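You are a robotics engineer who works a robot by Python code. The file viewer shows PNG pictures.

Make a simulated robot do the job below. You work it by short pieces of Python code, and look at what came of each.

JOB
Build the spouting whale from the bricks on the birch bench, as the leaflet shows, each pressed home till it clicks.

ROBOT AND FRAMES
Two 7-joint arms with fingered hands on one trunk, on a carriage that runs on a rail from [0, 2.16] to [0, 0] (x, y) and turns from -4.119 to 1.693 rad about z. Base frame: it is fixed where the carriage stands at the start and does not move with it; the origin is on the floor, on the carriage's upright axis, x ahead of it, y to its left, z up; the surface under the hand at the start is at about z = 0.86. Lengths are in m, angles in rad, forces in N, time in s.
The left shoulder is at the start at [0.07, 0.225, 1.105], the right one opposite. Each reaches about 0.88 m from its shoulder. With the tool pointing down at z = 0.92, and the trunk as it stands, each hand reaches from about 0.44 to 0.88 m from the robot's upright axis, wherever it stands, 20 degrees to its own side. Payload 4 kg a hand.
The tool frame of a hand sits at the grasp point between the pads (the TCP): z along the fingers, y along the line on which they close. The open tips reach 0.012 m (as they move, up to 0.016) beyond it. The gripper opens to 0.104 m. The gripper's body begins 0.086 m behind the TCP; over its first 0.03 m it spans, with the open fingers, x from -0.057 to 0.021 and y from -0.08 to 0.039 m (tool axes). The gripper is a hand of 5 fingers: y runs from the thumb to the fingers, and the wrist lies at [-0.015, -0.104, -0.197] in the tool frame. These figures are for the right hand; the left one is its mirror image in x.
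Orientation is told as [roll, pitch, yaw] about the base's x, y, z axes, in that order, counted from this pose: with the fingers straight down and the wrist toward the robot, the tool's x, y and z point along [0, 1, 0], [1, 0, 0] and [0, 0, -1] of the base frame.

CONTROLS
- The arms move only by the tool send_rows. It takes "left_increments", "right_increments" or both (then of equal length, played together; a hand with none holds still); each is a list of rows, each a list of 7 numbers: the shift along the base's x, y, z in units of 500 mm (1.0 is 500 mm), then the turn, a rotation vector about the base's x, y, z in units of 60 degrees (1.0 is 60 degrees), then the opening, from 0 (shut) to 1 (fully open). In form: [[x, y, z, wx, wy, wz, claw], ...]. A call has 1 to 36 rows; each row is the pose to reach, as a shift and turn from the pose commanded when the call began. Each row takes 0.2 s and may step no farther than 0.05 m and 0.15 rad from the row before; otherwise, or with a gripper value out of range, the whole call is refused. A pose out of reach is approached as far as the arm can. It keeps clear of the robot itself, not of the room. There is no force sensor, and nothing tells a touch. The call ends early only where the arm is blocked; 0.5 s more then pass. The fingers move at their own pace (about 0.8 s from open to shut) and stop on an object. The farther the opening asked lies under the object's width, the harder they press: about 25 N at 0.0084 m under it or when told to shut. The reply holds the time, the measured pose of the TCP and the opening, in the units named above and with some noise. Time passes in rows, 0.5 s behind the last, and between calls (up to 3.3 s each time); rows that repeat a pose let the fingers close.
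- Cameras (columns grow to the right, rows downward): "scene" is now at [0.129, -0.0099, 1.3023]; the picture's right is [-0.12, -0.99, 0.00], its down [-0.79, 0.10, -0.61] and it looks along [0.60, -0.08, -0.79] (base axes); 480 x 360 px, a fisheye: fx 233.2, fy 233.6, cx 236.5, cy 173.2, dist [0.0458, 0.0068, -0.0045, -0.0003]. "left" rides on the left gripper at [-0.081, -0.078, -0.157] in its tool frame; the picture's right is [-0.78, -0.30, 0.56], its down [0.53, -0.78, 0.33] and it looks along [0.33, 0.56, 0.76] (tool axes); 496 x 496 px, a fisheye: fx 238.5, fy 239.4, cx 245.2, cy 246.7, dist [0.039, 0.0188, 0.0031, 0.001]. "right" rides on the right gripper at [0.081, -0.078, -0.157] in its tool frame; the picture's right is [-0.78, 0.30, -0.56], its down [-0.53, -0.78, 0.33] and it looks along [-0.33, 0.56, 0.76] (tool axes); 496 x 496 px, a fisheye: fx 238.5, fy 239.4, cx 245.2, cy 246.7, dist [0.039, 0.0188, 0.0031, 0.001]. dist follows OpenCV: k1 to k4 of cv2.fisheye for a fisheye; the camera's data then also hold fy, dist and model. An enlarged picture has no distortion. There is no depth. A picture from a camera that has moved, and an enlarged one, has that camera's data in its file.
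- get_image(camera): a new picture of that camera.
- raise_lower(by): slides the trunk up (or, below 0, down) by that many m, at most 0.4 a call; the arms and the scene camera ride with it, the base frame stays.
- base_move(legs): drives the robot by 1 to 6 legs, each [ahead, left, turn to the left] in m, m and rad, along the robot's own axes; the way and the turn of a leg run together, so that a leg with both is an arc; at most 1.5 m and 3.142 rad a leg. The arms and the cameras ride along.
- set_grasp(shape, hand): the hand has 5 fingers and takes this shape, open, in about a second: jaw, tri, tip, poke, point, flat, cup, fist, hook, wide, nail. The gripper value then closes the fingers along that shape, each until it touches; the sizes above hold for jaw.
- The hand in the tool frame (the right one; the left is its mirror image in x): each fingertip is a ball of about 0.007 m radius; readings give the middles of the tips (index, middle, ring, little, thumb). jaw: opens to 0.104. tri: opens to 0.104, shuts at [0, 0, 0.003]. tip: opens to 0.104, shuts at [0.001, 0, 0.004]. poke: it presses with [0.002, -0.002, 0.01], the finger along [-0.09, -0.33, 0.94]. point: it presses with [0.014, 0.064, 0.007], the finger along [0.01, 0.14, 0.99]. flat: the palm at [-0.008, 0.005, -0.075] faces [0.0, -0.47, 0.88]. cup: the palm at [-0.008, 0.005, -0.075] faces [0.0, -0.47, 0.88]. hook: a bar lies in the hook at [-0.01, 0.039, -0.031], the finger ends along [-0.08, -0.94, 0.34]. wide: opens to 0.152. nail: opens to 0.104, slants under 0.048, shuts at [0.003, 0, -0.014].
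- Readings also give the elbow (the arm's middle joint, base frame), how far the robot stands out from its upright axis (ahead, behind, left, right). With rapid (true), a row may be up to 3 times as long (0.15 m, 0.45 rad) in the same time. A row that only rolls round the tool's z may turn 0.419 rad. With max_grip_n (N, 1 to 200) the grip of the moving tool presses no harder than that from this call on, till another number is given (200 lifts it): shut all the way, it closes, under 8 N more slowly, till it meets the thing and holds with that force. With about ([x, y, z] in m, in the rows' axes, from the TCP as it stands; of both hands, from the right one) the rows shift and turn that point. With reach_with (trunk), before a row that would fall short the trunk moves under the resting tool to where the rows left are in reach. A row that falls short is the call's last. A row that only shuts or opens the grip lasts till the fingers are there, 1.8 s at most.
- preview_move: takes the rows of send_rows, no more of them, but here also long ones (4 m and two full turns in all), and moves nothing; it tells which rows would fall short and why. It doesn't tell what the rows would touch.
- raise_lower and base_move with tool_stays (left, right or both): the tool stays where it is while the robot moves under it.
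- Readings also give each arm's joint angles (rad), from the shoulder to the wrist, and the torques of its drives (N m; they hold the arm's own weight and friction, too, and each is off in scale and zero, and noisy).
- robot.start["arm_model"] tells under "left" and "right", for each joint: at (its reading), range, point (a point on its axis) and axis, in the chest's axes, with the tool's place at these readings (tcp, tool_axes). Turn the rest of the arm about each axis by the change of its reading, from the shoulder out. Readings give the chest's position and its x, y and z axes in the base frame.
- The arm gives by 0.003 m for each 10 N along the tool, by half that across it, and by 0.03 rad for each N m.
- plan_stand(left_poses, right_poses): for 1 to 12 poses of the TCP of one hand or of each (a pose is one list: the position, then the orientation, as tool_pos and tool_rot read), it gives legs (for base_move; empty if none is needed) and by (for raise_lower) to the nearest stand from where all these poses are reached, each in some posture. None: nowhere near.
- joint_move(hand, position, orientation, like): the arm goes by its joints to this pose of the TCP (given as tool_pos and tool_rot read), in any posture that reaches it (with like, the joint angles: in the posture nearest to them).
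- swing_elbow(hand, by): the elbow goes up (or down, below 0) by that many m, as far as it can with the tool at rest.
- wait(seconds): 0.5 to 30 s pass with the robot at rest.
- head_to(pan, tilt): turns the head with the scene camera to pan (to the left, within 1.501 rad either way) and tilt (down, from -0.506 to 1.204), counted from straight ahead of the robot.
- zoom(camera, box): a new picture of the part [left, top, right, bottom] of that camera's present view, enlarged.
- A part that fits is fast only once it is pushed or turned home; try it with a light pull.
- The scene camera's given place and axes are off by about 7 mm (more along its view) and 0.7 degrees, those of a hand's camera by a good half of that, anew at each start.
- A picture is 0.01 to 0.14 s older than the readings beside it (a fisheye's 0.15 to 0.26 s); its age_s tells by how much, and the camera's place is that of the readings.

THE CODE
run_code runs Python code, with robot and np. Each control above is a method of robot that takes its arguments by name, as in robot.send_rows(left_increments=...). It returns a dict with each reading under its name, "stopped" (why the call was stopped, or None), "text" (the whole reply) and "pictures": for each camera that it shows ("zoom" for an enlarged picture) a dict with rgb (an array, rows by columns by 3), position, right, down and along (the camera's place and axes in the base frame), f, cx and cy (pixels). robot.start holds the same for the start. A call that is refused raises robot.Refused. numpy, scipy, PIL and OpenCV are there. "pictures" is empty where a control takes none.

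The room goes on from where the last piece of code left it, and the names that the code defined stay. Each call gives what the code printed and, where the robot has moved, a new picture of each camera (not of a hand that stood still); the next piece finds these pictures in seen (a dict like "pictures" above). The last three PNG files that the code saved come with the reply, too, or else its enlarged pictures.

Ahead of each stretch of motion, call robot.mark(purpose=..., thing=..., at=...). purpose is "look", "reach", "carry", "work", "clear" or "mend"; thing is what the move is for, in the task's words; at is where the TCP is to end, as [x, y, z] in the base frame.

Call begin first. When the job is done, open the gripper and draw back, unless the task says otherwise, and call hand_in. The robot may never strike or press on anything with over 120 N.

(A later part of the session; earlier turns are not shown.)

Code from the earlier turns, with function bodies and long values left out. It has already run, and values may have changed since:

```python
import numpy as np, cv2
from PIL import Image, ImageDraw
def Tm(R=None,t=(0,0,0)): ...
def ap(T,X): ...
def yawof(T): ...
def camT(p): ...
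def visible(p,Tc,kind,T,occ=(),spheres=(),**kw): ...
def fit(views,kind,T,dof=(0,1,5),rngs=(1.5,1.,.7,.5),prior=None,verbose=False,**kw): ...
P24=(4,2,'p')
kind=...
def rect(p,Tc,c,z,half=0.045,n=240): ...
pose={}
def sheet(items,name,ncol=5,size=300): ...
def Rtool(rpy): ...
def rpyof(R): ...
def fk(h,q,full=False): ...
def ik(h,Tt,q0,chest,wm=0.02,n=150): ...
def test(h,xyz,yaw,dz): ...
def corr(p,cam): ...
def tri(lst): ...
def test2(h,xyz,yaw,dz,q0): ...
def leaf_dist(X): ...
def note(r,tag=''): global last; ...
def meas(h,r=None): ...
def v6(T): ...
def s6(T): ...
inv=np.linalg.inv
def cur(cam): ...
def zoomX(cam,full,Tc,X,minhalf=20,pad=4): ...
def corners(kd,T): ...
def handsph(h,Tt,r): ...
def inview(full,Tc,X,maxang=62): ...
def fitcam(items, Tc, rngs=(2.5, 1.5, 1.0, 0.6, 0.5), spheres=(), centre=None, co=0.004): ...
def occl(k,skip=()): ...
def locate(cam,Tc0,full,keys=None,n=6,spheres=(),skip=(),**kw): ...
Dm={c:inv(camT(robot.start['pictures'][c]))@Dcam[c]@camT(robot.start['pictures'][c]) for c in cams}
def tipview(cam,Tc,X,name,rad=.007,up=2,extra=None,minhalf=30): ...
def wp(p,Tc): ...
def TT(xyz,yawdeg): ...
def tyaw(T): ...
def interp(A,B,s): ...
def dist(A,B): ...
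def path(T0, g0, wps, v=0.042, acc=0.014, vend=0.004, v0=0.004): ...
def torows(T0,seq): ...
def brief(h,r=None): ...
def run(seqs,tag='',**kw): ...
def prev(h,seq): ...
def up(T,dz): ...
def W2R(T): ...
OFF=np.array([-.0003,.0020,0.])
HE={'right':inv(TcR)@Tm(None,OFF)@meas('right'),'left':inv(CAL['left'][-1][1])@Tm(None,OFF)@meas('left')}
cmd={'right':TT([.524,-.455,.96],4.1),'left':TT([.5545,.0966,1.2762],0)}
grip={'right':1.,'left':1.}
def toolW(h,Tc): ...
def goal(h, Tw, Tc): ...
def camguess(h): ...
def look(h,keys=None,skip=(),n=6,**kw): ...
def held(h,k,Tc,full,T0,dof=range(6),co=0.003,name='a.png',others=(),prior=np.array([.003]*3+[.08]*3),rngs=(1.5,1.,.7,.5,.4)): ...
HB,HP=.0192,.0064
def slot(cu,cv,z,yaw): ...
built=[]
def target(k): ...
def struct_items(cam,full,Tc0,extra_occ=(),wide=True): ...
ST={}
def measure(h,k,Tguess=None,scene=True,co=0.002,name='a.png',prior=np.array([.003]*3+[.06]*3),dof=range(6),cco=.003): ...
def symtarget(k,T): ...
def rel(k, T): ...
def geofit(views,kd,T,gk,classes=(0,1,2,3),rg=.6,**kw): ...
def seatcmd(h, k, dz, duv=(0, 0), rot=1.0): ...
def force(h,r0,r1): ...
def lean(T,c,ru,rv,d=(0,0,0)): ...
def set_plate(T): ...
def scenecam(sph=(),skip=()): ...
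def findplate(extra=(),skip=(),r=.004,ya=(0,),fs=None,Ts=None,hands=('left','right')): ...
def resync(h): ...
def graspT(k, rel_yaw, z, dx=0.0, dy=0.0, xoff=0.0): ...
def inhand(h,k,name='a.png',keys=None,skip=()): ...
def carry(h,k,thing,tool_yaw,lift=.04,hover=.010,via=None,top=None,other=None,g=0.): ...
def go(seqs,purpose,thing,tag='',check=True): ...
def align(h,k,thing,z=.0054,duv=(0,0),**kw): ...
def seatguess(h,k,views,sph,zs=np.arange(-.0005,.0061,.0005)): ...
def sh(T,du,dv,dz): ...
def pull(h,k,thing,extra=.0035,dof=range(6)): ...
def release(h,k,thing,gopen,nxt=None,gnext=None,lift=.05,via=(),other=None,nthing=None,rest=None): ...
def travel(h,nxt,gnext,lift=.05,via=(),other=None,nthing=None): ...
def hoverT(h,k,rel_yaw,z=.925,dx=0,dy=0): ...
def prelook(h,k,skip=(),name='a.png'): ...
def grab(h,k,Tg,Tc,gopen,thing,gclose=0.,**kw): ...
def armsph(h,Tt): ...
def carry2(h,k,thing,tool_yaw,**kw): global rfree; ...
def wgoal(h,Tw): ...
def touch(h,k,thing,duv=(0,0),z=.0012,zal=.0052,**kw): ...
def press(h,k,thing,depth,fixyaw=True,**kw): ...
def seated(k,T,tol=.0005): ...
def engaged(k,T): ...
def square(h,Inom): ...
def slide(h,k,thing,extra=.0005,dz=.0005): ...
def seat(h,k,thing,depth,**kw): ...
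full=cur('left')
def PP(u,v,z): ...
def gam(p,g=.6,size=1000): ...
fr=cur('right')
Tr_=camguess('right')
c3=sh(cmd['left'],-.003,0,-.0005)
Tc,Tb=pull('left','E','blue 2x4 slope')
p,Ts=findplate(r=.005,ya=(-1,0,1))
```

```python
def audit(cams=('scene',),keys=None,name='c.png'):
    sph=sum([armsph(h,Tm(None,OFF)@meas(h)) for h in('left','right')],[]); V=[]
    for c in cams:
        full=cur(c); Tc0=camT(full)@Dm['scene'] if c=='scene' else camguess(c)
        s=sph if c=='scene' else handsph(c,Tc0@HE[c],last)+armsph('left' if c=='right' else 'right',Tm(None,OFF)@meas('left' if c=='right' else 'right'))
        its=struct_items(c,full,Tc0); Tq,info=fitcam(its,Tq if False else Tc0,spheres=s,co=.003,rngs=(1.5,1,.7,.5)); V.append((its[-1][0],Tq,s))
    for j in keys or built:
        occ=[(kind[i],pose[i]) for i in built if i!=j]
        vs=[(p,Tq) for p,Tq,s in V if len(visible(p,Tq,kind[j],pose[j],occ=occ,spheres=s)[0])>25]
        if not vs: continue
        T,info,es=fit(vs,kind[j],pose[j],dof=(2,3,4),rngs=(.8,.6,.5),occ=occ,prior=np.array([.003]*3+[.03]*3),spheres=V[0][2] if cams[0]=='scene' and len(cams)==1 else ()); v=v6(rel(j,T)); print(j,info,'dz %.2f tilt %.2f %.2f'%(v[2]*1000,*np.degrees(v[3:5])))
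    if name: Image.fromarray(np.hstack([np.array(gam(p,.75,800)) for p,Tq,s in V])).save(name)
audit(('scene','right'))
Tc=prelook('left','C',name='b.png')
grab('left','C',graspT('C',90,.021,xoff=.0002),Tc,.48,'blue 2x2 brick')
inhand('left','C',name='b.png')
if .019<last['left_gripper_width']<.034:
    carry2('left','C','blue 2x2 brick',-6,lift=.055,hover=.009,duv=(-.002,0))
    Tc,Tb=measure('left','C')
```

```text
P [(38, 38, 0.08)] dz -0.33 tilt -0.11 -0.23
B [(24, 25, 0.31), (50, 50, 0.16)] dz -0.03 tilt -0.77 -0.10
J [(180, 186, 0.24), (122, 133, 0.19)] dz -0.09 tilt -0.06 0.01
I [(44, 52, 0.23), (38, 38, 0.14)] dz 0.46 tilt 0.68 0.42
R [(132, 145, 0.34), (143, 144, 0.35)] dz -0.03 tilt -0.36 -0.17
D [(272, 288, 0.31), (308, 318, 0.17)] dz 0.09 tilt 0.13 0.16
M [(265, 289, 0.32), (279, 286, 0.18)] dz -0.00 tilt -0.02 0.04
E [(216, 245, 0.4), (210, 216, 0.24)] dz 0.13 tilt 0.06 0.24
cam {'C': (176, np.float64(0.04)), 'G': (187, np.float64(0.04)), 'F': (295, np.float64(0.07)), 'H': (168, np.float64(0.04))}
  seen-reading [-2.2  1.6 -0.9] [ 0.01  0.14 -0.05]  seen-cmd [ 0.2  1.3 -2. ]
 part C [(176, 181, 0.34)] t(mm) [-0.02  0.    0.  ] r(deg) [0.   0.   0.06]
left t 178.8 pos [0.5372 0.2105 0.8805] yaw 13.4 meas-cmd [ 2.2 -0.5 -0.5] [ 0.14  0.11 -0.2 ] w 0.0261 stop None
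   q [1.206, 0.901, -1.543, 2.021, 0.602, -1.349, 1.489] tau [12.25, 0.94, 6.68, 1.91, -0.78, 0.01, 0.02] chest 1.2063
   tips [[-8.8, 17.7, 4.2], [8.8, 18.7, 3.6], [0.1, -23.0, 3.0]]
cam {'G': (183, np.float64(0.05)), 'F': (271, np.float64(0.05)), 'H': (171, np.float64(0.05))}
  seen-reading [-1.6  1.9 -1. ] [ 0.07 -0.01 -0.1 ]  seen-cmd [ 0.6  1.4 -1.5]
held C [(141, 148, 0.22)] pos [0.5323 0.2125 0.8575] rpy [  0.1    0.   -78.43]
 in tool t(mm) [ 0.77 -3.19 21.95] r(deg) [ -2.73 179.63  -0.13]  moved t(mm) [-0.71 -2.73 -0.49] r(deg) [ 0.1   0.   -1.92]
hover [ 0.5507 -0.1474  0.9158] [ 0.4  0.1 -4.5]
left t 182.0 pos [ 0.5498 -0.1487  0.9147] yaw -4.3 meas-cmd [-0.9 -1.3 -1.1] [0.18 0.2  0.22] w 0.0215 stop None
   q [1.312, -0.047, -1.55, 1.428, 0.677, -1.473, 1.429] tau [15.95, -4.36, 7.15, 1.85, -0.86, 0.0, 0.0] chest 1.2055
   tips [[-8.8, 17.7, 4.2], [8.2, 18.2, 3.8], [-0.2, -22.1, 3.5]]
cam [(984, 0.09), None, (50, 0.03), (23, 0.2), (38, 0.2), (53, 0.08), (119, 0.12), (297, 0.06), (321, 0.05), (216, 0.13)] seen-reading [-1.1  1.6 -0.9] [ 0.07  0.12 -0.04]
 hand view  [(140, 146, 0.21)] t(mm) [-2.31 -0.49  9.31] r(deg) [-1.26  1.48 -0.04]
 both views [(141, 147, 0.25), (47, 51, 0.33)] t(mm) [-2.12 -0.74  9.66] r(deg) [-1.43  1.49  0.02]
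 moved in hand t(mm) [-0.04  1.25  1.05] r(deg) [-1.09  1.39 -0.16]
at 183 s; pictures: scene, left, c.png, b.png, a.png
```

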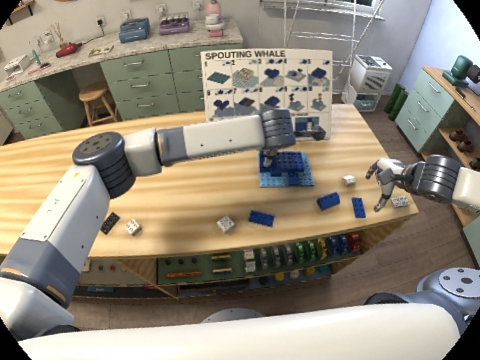

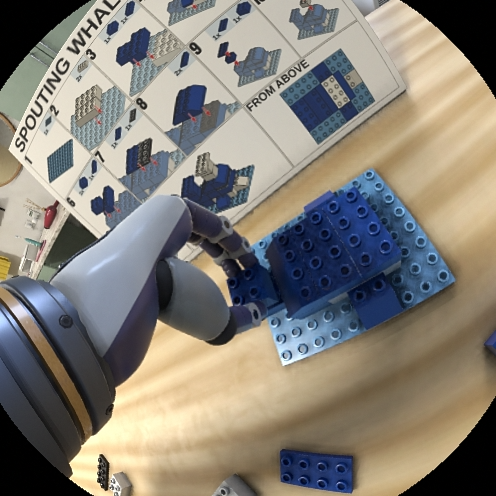

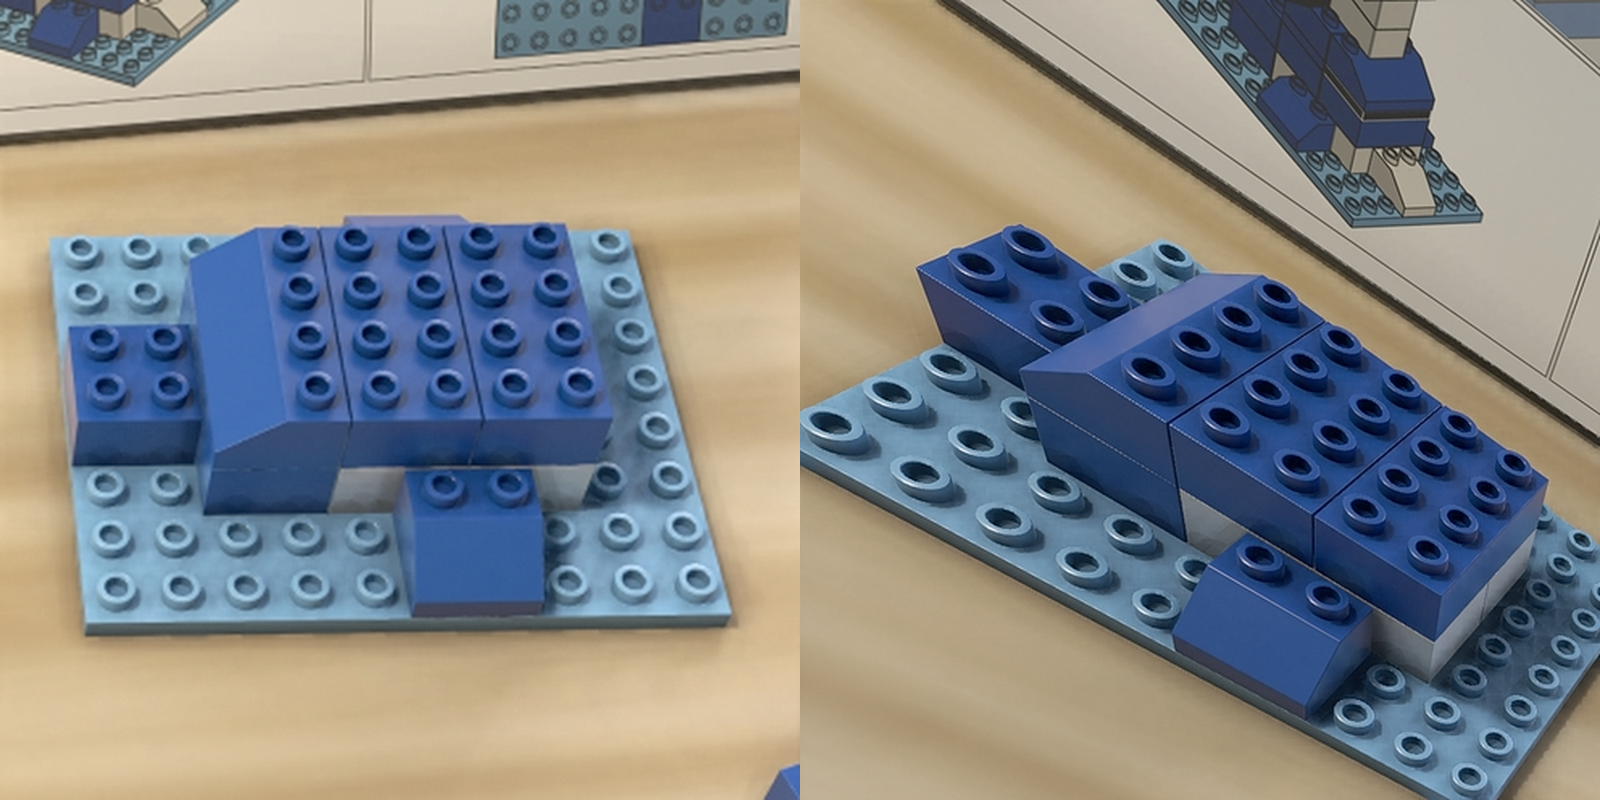

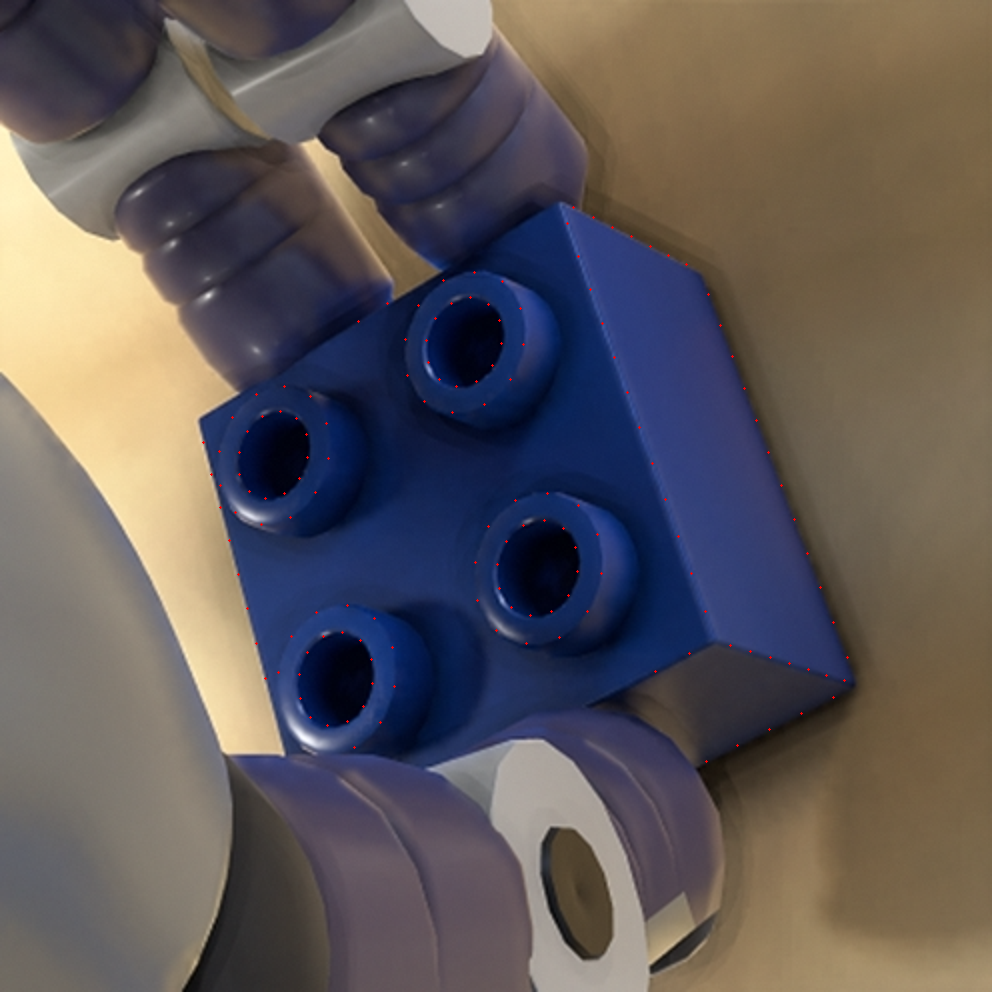

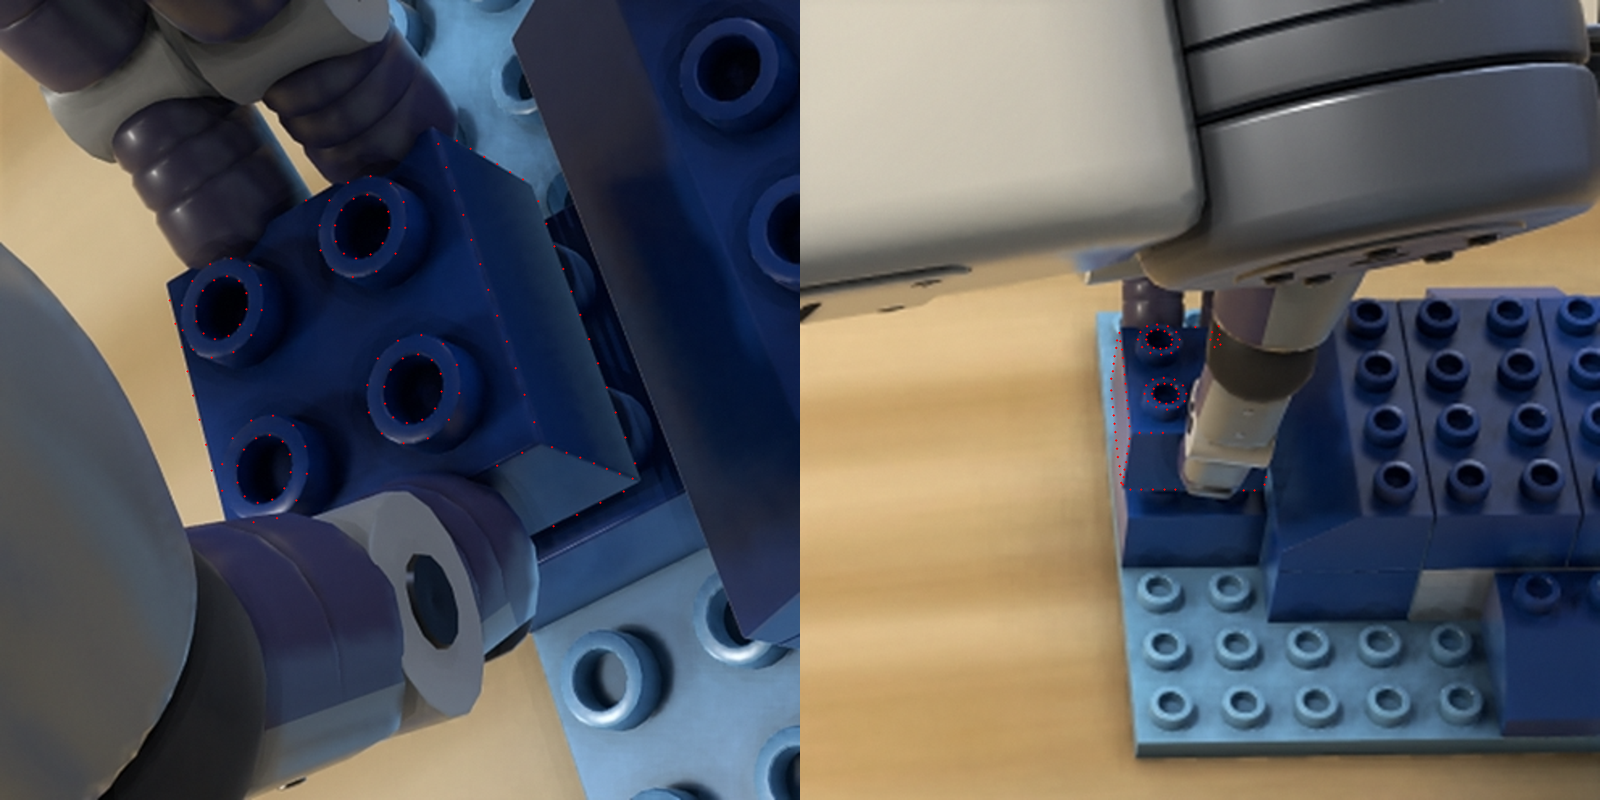

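```python
Tc,Tb=seat('left','C','blue 2x2 brick',.016,duv=(-.0002,0))
```

```text
left t 183.6 pos [ 0.5505 -0.1494  0.9099] yaw -4.6 meas-cmd [-0.2 -0.6  2.5] [-0.21 -0.16 -0.13] w 0.0208 stop None
   q [1.306, -0.031, -1.571, 1.447, 0.646, -1.428, 1.464] tau [13.91, -3.7, 5.69, 0.8, -0.33, -0.05, 0.02] chest 1.2057
   tips [[-8.8, 17.7, 4.2], [8.4, 18.1, 4.5], [-0.9, -22.4, 2.8]]
 force [0.5 1.1 4. ]
cam [(954, 0.08), (2, 0.04), (51, 0.05), (13, 0.02), (38, 0.17), (53, 0.1), (119, 0.12), (323, 0.06), (321, 0.05), (214, 0.12)] seen-reading [ 0.1  1.  -1.5] [ 0.08  0.13 -0.05]
 hand view  [(130, 134, 0.21)] t(mm) [-0.29  1.73  3.77] r(deg) [-0.07  0.1   0.18]
 both views [(132, 136, 0.25), (21, 22, 0.34)] t(mm) [-0.06  1.47  4.14] r(deg) [-0.26  0.03  0.24]
 moved in hand t(mm) [ 0.15 -0.39  0.4 ] r(deg) [-0.53  0.25  0.59]
left t 185.0 pos [ 0.5493 -0.1494  0.9092] yaw -4.6 meas-cmd [ 0.5 -0.7  1.8] [-0.21 -0.16  0.04] w 0.0209 stop None
   q [1.304, -0.028, -1.573, 1.456, 0.641, -1.433, 1.471] tau [14.35, -3.86, 5.18, 1.18, -0.33, -0.1, 0.03] chest 1.2056
   tips [[-8.8, 17.7, 4.2], [8.4, 18.1, 4.5], [-0.9, -22.4, 2.8]]
 force [0.6 0.4 2. ]
cam [(954, 0.08), (2, 0.06), (51, 0.05), (13, 0.01), (38, 0.17), (49, 0.08), (120, 0.12), (322, 0.07), (322, 0.06), (211, 0.12)] seen-reading [-0.6  1.3 -1.6] [-0.03 -0.02  0.04]
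 hand view  [(132, 135, 0.22)] t(mm) [-0.09 -0.02  3.03] r(deg) [0.74 0.09 0.33]
 both views [(132, 135, 0.19), (19, 19, 0.26)] t(mm) [ 0.14 -0.22  3.35] r(deg) [ 0.65 -0.06  0.34]
 moved in hand t(mm) [ 0.2   0.15 -0.05] r(deg) [ 0.81 -0.11  0.12]
left t 186.9 pos [ 0.5509 -0.1511  0.9033] yaw -4.7 meas-cmd [ 2.1 -2.4 13.1] [-0.42 -0.6   0.22] w 0.024 stop None
   q [1.288, -0.031, -1.576, 1.443, 0.618, -1.417, 1.473] tau [4.15, -1.45, -1.61, -0.49, 2.08, -0.44, -0.28] chest 1.2054
   tips [[-7.8, 16.5, 4.6], [9.3, 18.1, 2.6], [-0.5, -22.9, 2.0]]
 force [ 0.9  1.1 24.5]
cam [(934, 0.08), (2, 0.05), (51, 0.05), (9, 0.04), (38, 0.17), (44, 0.09), (119, 0.13), (322, 0.06), (320, 0.06), (207, 0.12)] seen-reading [-1.4  2.2 -1.5] [-0.07  0.11  0.02]
 hand view  [(128, 128, 0.29)] t(mm) [ 0.09 -0.31 -0.09] r(deg) [-0.37 -0.01  0.2 ]
 both views [(128, 128, 0.28), (10, 13, 0.32)] t(mm) [ 0.12 -0.35 -0.04] r(deg) [-0.39 -0.03  0.2 ]
 moved in hand t(mm) [-0.8  -1.03  2.38] r(deg) [-1.55  0.36 -0.16]
 in tool t(mm) [ 1.19 -3.17 18.15] r(deg) [   2.09 -178.38   -3.52]
 corner heights [ 0.06 -0.16  0.07 -0.14]
SEATED True
at 187 s; pictures: scene, left, a.png
```

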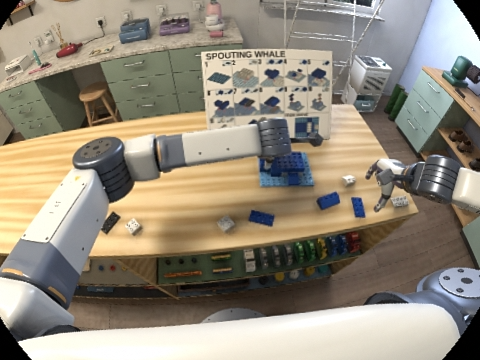

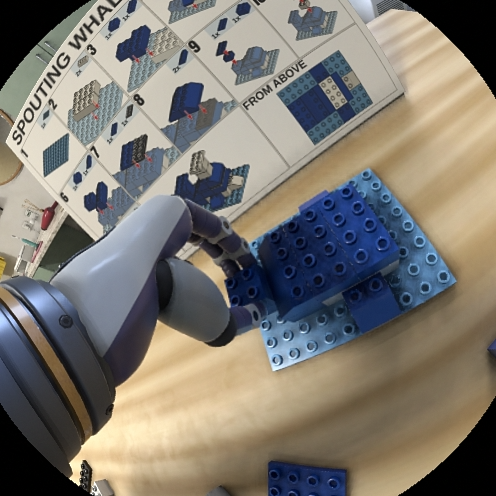

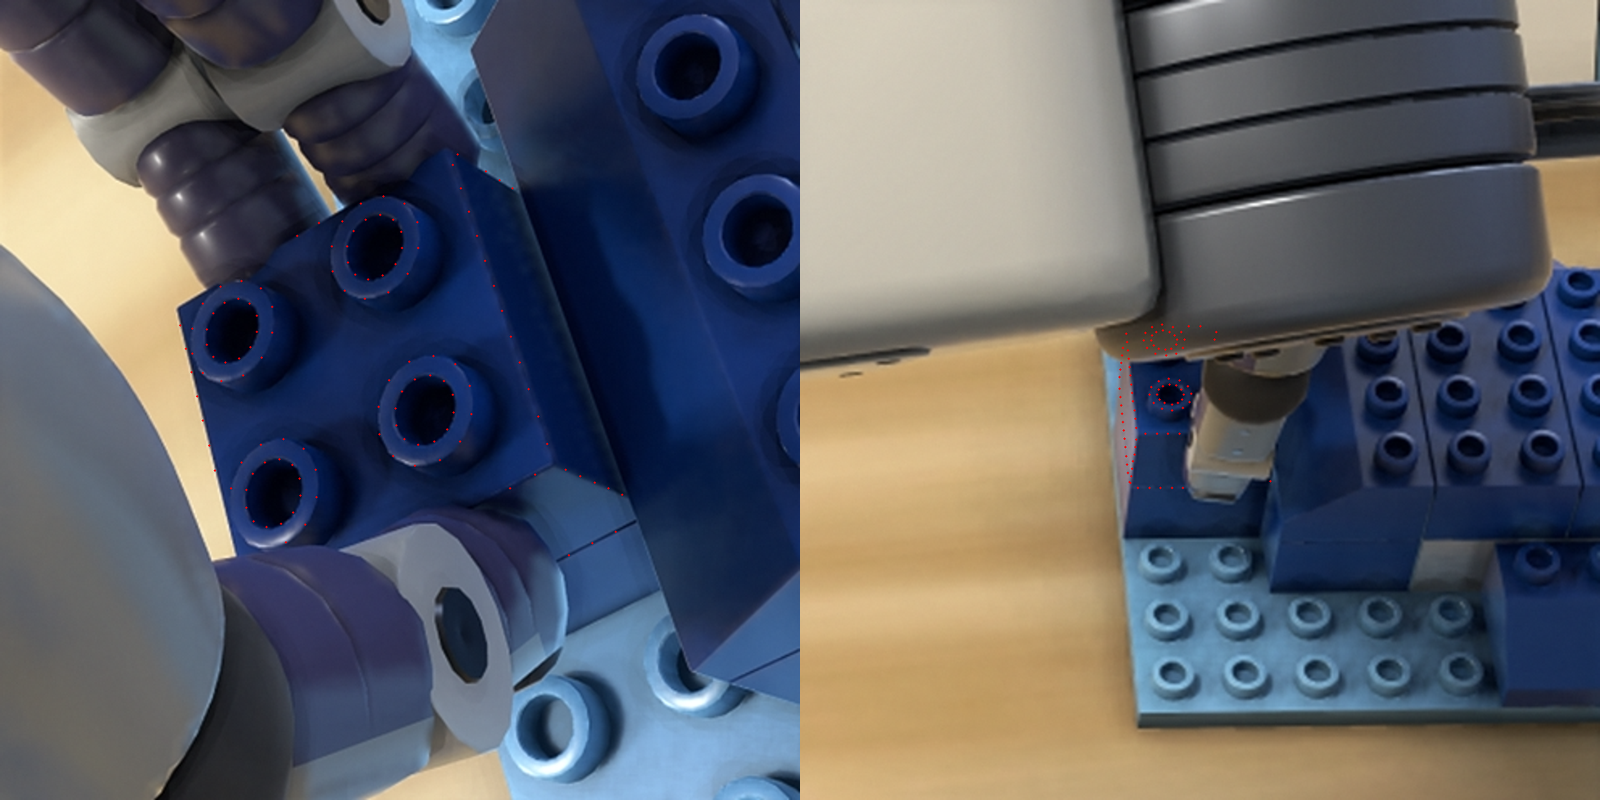

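```python
Tc,Tb=pull('left','C','blue 2x2 brick')
if seated('C',Tb):
    release('left','C','blue 2x2 brick',.46,hoverT('left','F',0,z=.915),.78,lift=.05,nthing='black 2x4 plate')
    p,Ts=findplate(r=.005,ya=(-1,0,1))
    Tc=prelook('left','F',name='b.png')
    Tw=TT(target('F')[:3,3]+[0,0,.012],np.degrees(yawof(pose['PL']))+90)
    print(robot.preview_move(left_increments=torows(cmd['left'],[(up(cmd['left'],.04),0),(up(Tw,.03),0),(Tw,0),(up(Tw,-.025),0)]))['text'])
```

```text
left t 188.0 pos [ 0.549  -0.1485  0.9065] yaw -5.0 meas-cmd [ 0.2  0.2 -1.3] [ 0.03 -0.01 -0.12] w 0.0224 stop None
   q [1.295, -0.024, -1.567, 1.459, 0.632, -1.431, 1.459] tau [16.78, -4.02, 8.01, 1.92, -0.61, 0.1, -0.03] chest 1.2055
   tips [[-7.8, 16.5, 4.6], [9.3, 18.1, 2.6], [-0.5, -22.9, 2.0]]
 rose 3.2 force [ 2.1 -0.1 -3.2]
cam [(936, 0.09), (2, 0.33), (51, 0.04), (12, 0.16), (38, 0.18), (49, 0.09), (120, 0.11), (322, 0.07), (322, 0.06), (206, 0.13)] seen-reading [ 0.5 -0.4 -3.2] [-0.45  0.1   0.49]
 hand view  [(126, 128, 0.24)] t(mm) [ 0.07 -0.26  0.01] r(deg) [-0.44  0.07  0.22]
 both views [(126, 128, 0.23), (13, 18, 0.28)] t(mm) [ 0.1  -0.29  0.06] r(deg) [-0.45  0.06  0.22]
 moved in hand t(mm) [ 0.03  0.24 -1.37] r(deg) [ 0.53  0.08 -0.12]
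 corner heights [ 0.2  -0.05  0.17 -0.08]
left t 189.7 pos [ 0.5492 -0.1483  0.9029] yaw -5.2 meas-cmd [ 0.4  0.4 -1.4] [ 0.03 -0.01 -0.23] w 0.0488 stop None
   q [1.288, -0.024, -1.571, 1.454, 0.628, -1.426, 1.459] tau [15.91, -4.49, 6.92, 1.71, -0.63, -0.03, -0.03] chest 1.2056
   tips [[-9.3, 31.0, 2.9], [8.6, 31.1, 3.6], [0.5, -32.4, 2.6]]
left t 193.4 pos [0.4151 0.3075 0.9179] yaw -35.6 meas-cmd [ 0.8 -0.6  1.6] [-0.17 -0.23  0.2 ] w 0.0774 stop None
   q [1.269, 1.564, -1.606, 2.239, 1.278, -0.663, 0.127] tau [5.9, 1.05, 7.13, 0.51, 0.0, 0.53, 0.02] chest 1.2078
   tips [[-8.8, 47.5, 4.3], [7.8, 47.0, 4.5], [0.1, -48.2, 2.9]]
plate moved t(mm) [-1.61 -1.04  0.  ] r(deg) [ 0.    0.   -0.38] [(949, 969, 0.18)] [ 0.5395 -0.2099  0.858 ] -96.64
cam {'G': (189, np.float64(0.04)), 'F': (305, np.float64(0.04)), 'H': (182, np.float64(0.09)), 'K': (171, np.float64(0.08)), 'L': (265, np.float64(0.14))}
  seen-reading [-0.8  1.2 -1.8] [-0.   -0.   -0.11]  seen-cmd [0.4 0.7 0.2]
 part F [(304, 309, 0.22)] t(mm) [-0.04 -0.03  0.  ] r(deg) [0. 0. 0.]
every row is in reach
left fingertips at the last pose, as now bent (base frame): [[0.582, -0.257, 0.885], [0.584, -0.24, 0.885], [0.533, -0.217, 0.945], [0.533, -0.206, 0.951], [0.489, -0.237, 0.886]]
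at 194 s; pictures: scene, left, a.png, b.png
```

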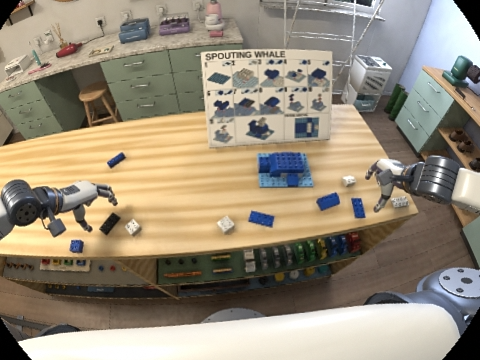

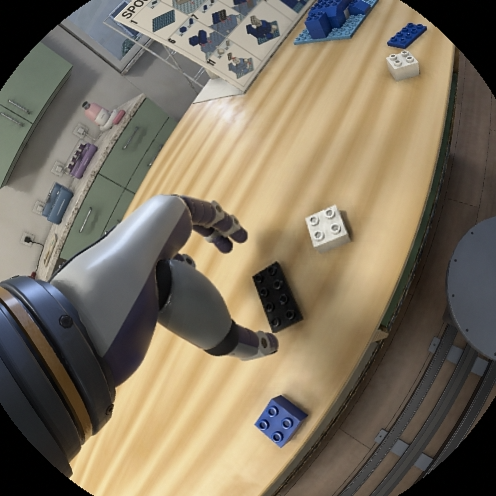

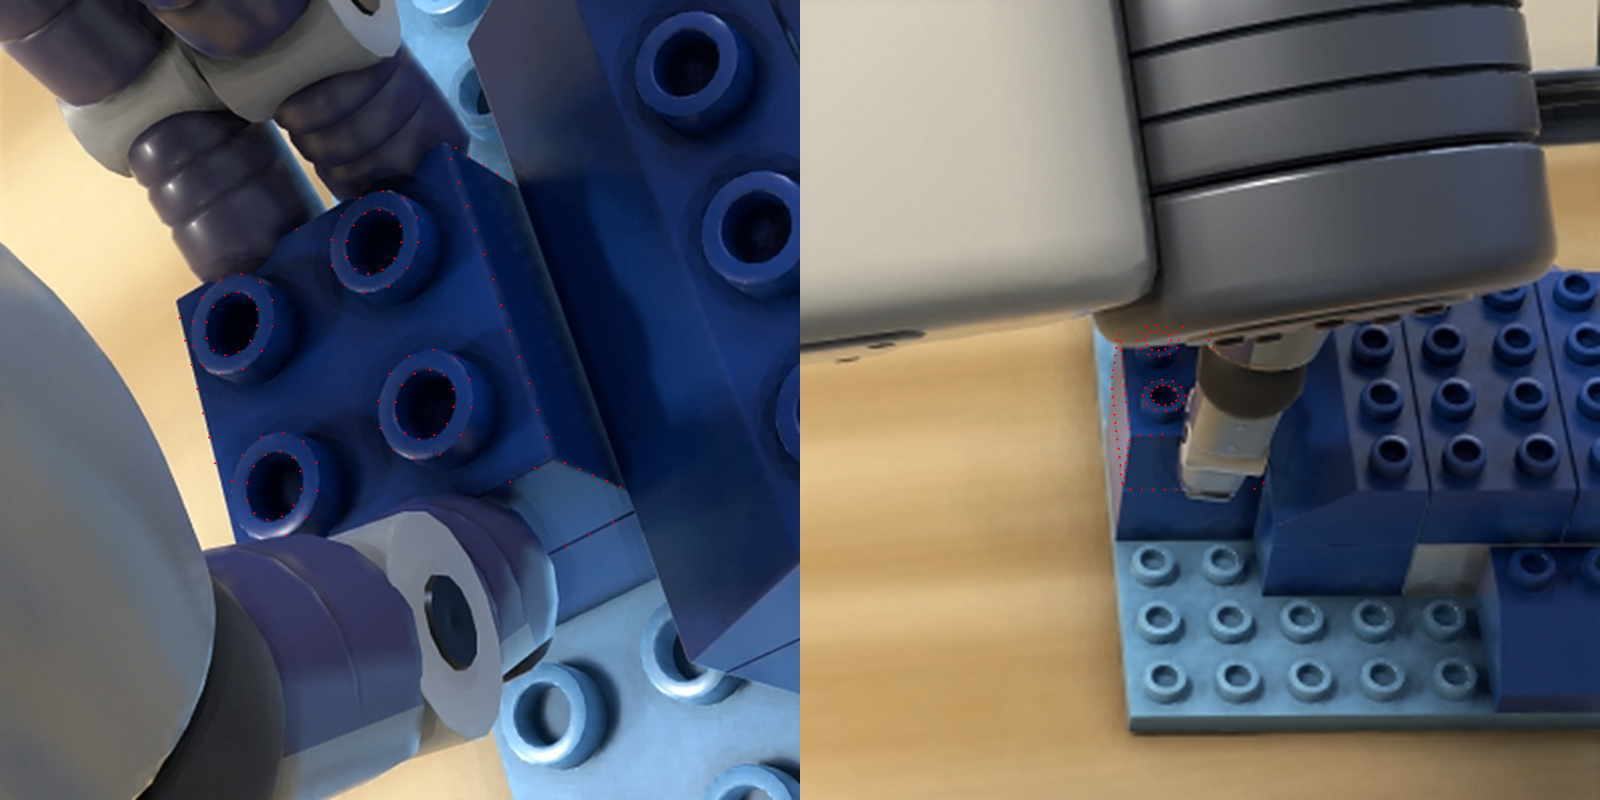

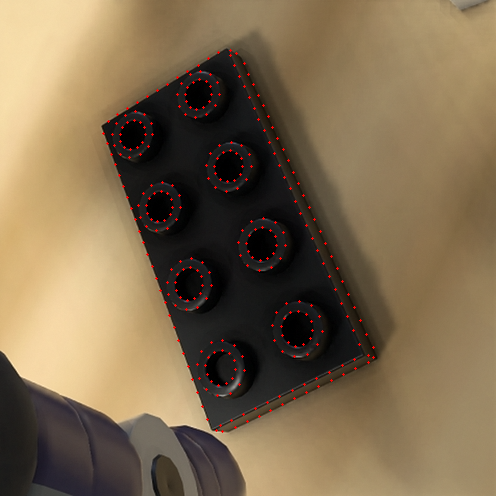

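```python
rfree=last
Tg=graspT('F',0,.0092,dx=0,xoff=.0002); Tcmd=goal('left',Tg,Tc)
seq=path(cmd['left'],grip['left'],[(up(Tcmd,.02),.73,.01),(Tcmd,.73,0)],acc=.010,vend=.002)
robot.mark(purpose='reach',thing='black 2x4 plate',at=Tcmd[:3,3].tolist())
r=run({'left':seq+[seq[-1]]},'down F'); print(force('left',rfree,last))
Tc,full,items=look('left',keys=['G','F','H']); print('TCP above bench',toolW('left',Tc)[2,3]-.858)
p=zoomX('left',full,Tc,corners(P24,pose['F']),pad=24); gam(p,.75,900).save('a.png')
fs,Ts=scenecam(armsph('left',toolW('left',Tc))); gam(zoomX('scene',fs,Ts,corners(P24,pose['F']),pad=12),.8,900).save('b.png')
```

```text
left t 195.6 pos [0.4145 0.3061 0.8713] yaw -35.8 meas-cmd [ 0.7 -1.4  4.3] [-0.13 -0.76  0.11] w 0.0753 stop None
   q [1.176, 1.513, -1.66, 2.187, 1.121, -0.552, 0.204] tau [3.05, 2.76, 3.25, 0.46, -0.17, -0.39, -0.15] chest 1.2067
   tips [[-9.6, 44.7, 3.9], [9.0, 44.1, 3.7], [0.6, -46.0, 3.1]]
[ 0.4 -1.   8.9]
cam {'G': (185, np.float64(0.05)), 'F': (275, np.float64(0.04)), 'H': (172, np.float64(0.06))}
  seen-reading [-0.6  2.1 -1.3] [0.16 0.21 0.08]  seen-cmd [0.1 0.6 3. ]
TCP above bench 0.011994025273249886
at 196 s; pictures: scene, left, a.png, b.png
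```

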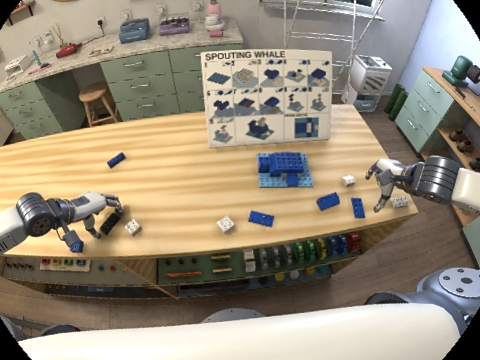

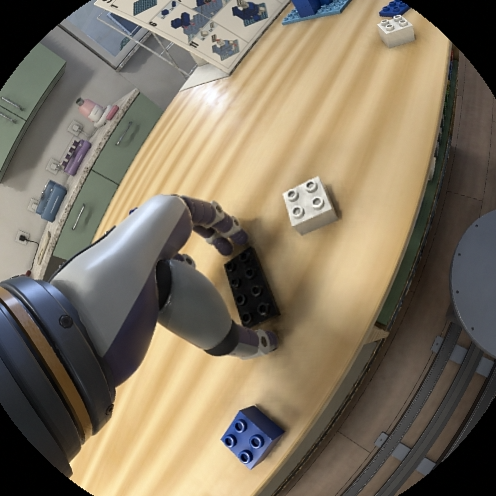

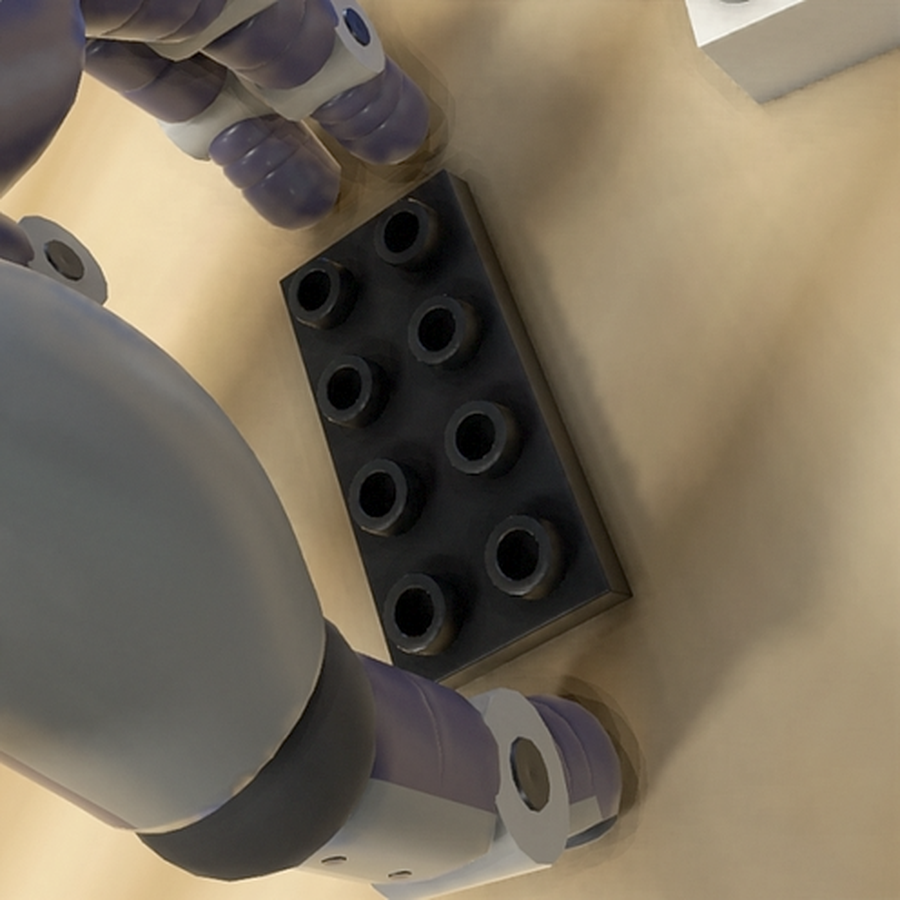

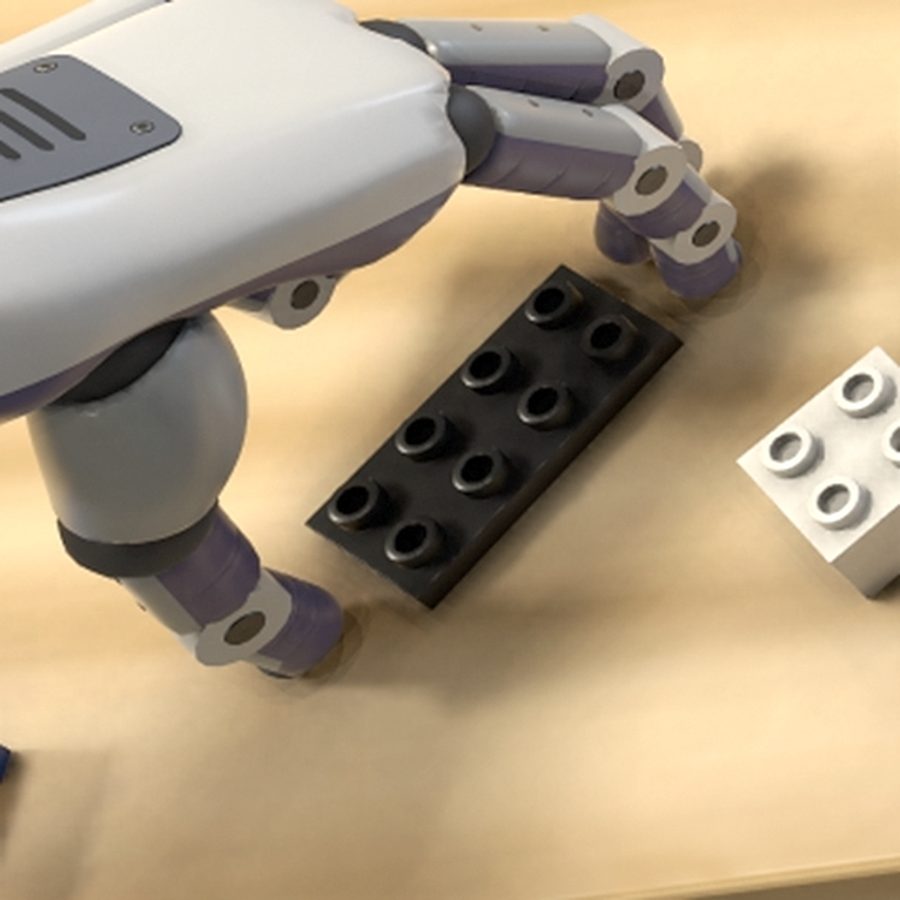

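```python
c=up(cmd['left'],.0012)
r=run({'left':[(c,.68),(c,0)]},'close F',max_grip_n=12); print(force('left',rfree,last))
inhand('left','F',name='a.png',keys=['G','H','K'])
```

```text
left t 196.5 pos [0.4146 0.3055 0.8725] yaw -35.6 meas-cmd [ 0.8 -2.   4.3] [ 0.08 -0.28  0.28] w 0.0601 stop None
   q [1.178, 1.51, -1.658, 2.185, 1.131, -0.562, 0.199] tau [4.06, 1.54, 2.54, 0.21, -0.19, -0.72, -0.17] chest 1.2067
   tips [[-7.9, 39.2, 4.5], [8.7, 38.7, 3.0], [0.2, -35.3, 2.4]]
[ 0.6 -1.3 10.6]
cam {'G': (184, np.float64(0.06)), 'H': (173, np.float64(0.07)), 'K': (177, np.float64(0.08))}
  seen-reading [-1.   2.5 -1.5] [ 0.02 -0.34 -0.18]  seen-cmd [-0.1  0.5  2.8]
held F [(260, 269, 0.18)] pos [0.4152 0.3075 0.8583] rpy [  0.14  -0.17 -34.68]
 in tool t(mm) [ 0.41  1.54 12.72] r(deg) [128.31 125.92   0.32]  moved t(mm) [ 1.29 -0.13  0.29] r(deg) [ 0.14 -0.17  1.09]
at 197 s; pictures: scene, left, a.png
```

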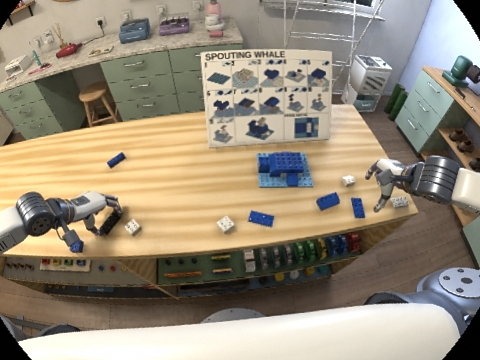

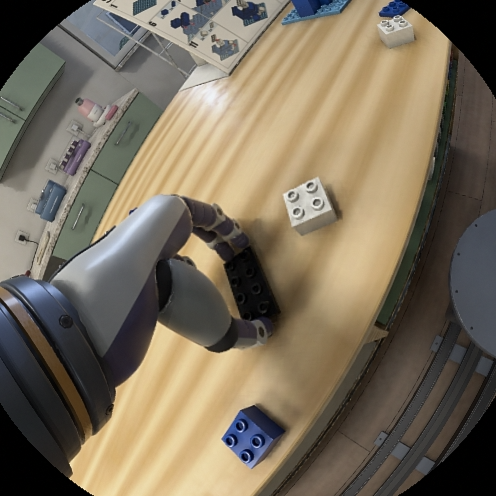

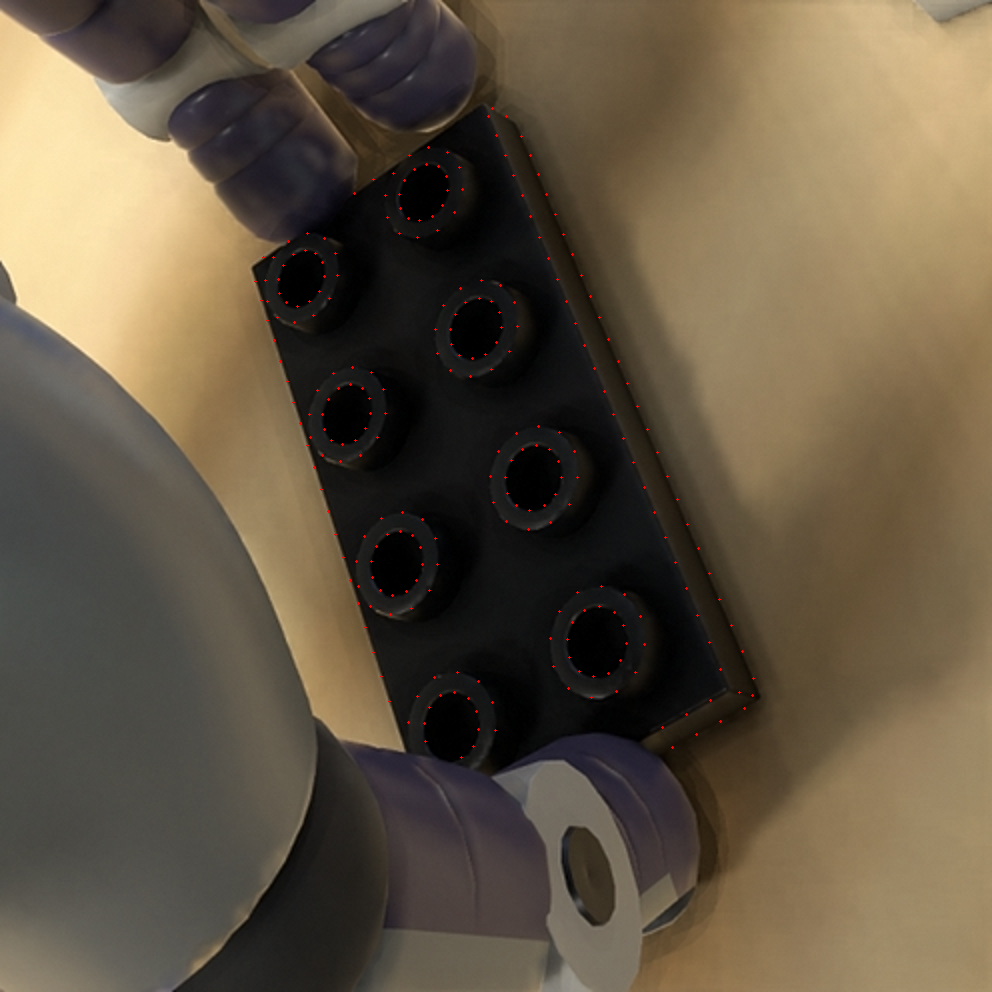

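```python
c=cmd['left'].copy()
robot.mark(purpose='carry',thing='black 2x4 plate',at=up(target('F'),.02)[:3,3].tolist())
r=run({'left':[(up(c,z),0) for z in (.002,.005,.009,.014,.017)]},'lift F'); note(robot.wait(seconds=.5))
def inair(h,k,keys,name='a.png',co=.003):
    Tc,full,items=look(h,keys=keys,skip=(k,)); T,p=held(h,k,Tc,full,Tc@ST[h,'inh'],name=name,co=co)
    print(' in tool',s6(inv(toolW(h,Tc))@T),'moved in hand',s6(inv(ST[h,'inh'])@inv(Tc)@T)); ST[h,'inh']=inv(Tc)@T; ST[h,'Tc']=Tc; ST[h,'Tb']=T
inair('left','F',['G','H','K'])
```

```text
left t 198.1 pos [0.4147 0.3068 0.8842] yaw -35.5 meas-cmd [ 0.9 -0.7 -1. ] [ 0.25 -0.05  0.34] w 0.037 stop None
   q [1.197, 1.525, -1.634, 2.203, 1.175, -0.602, 0.176] tau [6.26, 2.31, 6.45, 1.12, -0.06, 0.6, -0.01] chest 1.2076
   tips [[-7.3, 28.4, 4.6], [9.2, 25.0, 3.6], [0.4, -24.0, 3.4]]
cam {'G': (187, np.float64(0.06)), 'H': (174, np.float64(0.07)), 'K': (178, np.float64(0.09))}
  seen-reading [-0.8  2.2 -0.5] [ 0.01 -0.2  -0.19]  seen-cmd [ 0.1  1.4 -1.7]
held F [(74, 157, 0.44)] pos [0.4143 0.3063 0.8687] rpy [ -4.72  -0.72 -33.67]
 in tool t(mm) [-2.01  2.01 14.83] r(deg) [126.34 122.     4.35] moved in hand t(mm) [ 0.43 -2.41 -2.12] r(deg) [-4.77 -0.99  0.92]
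at 199 s; pictures: scene, left, a.png
```

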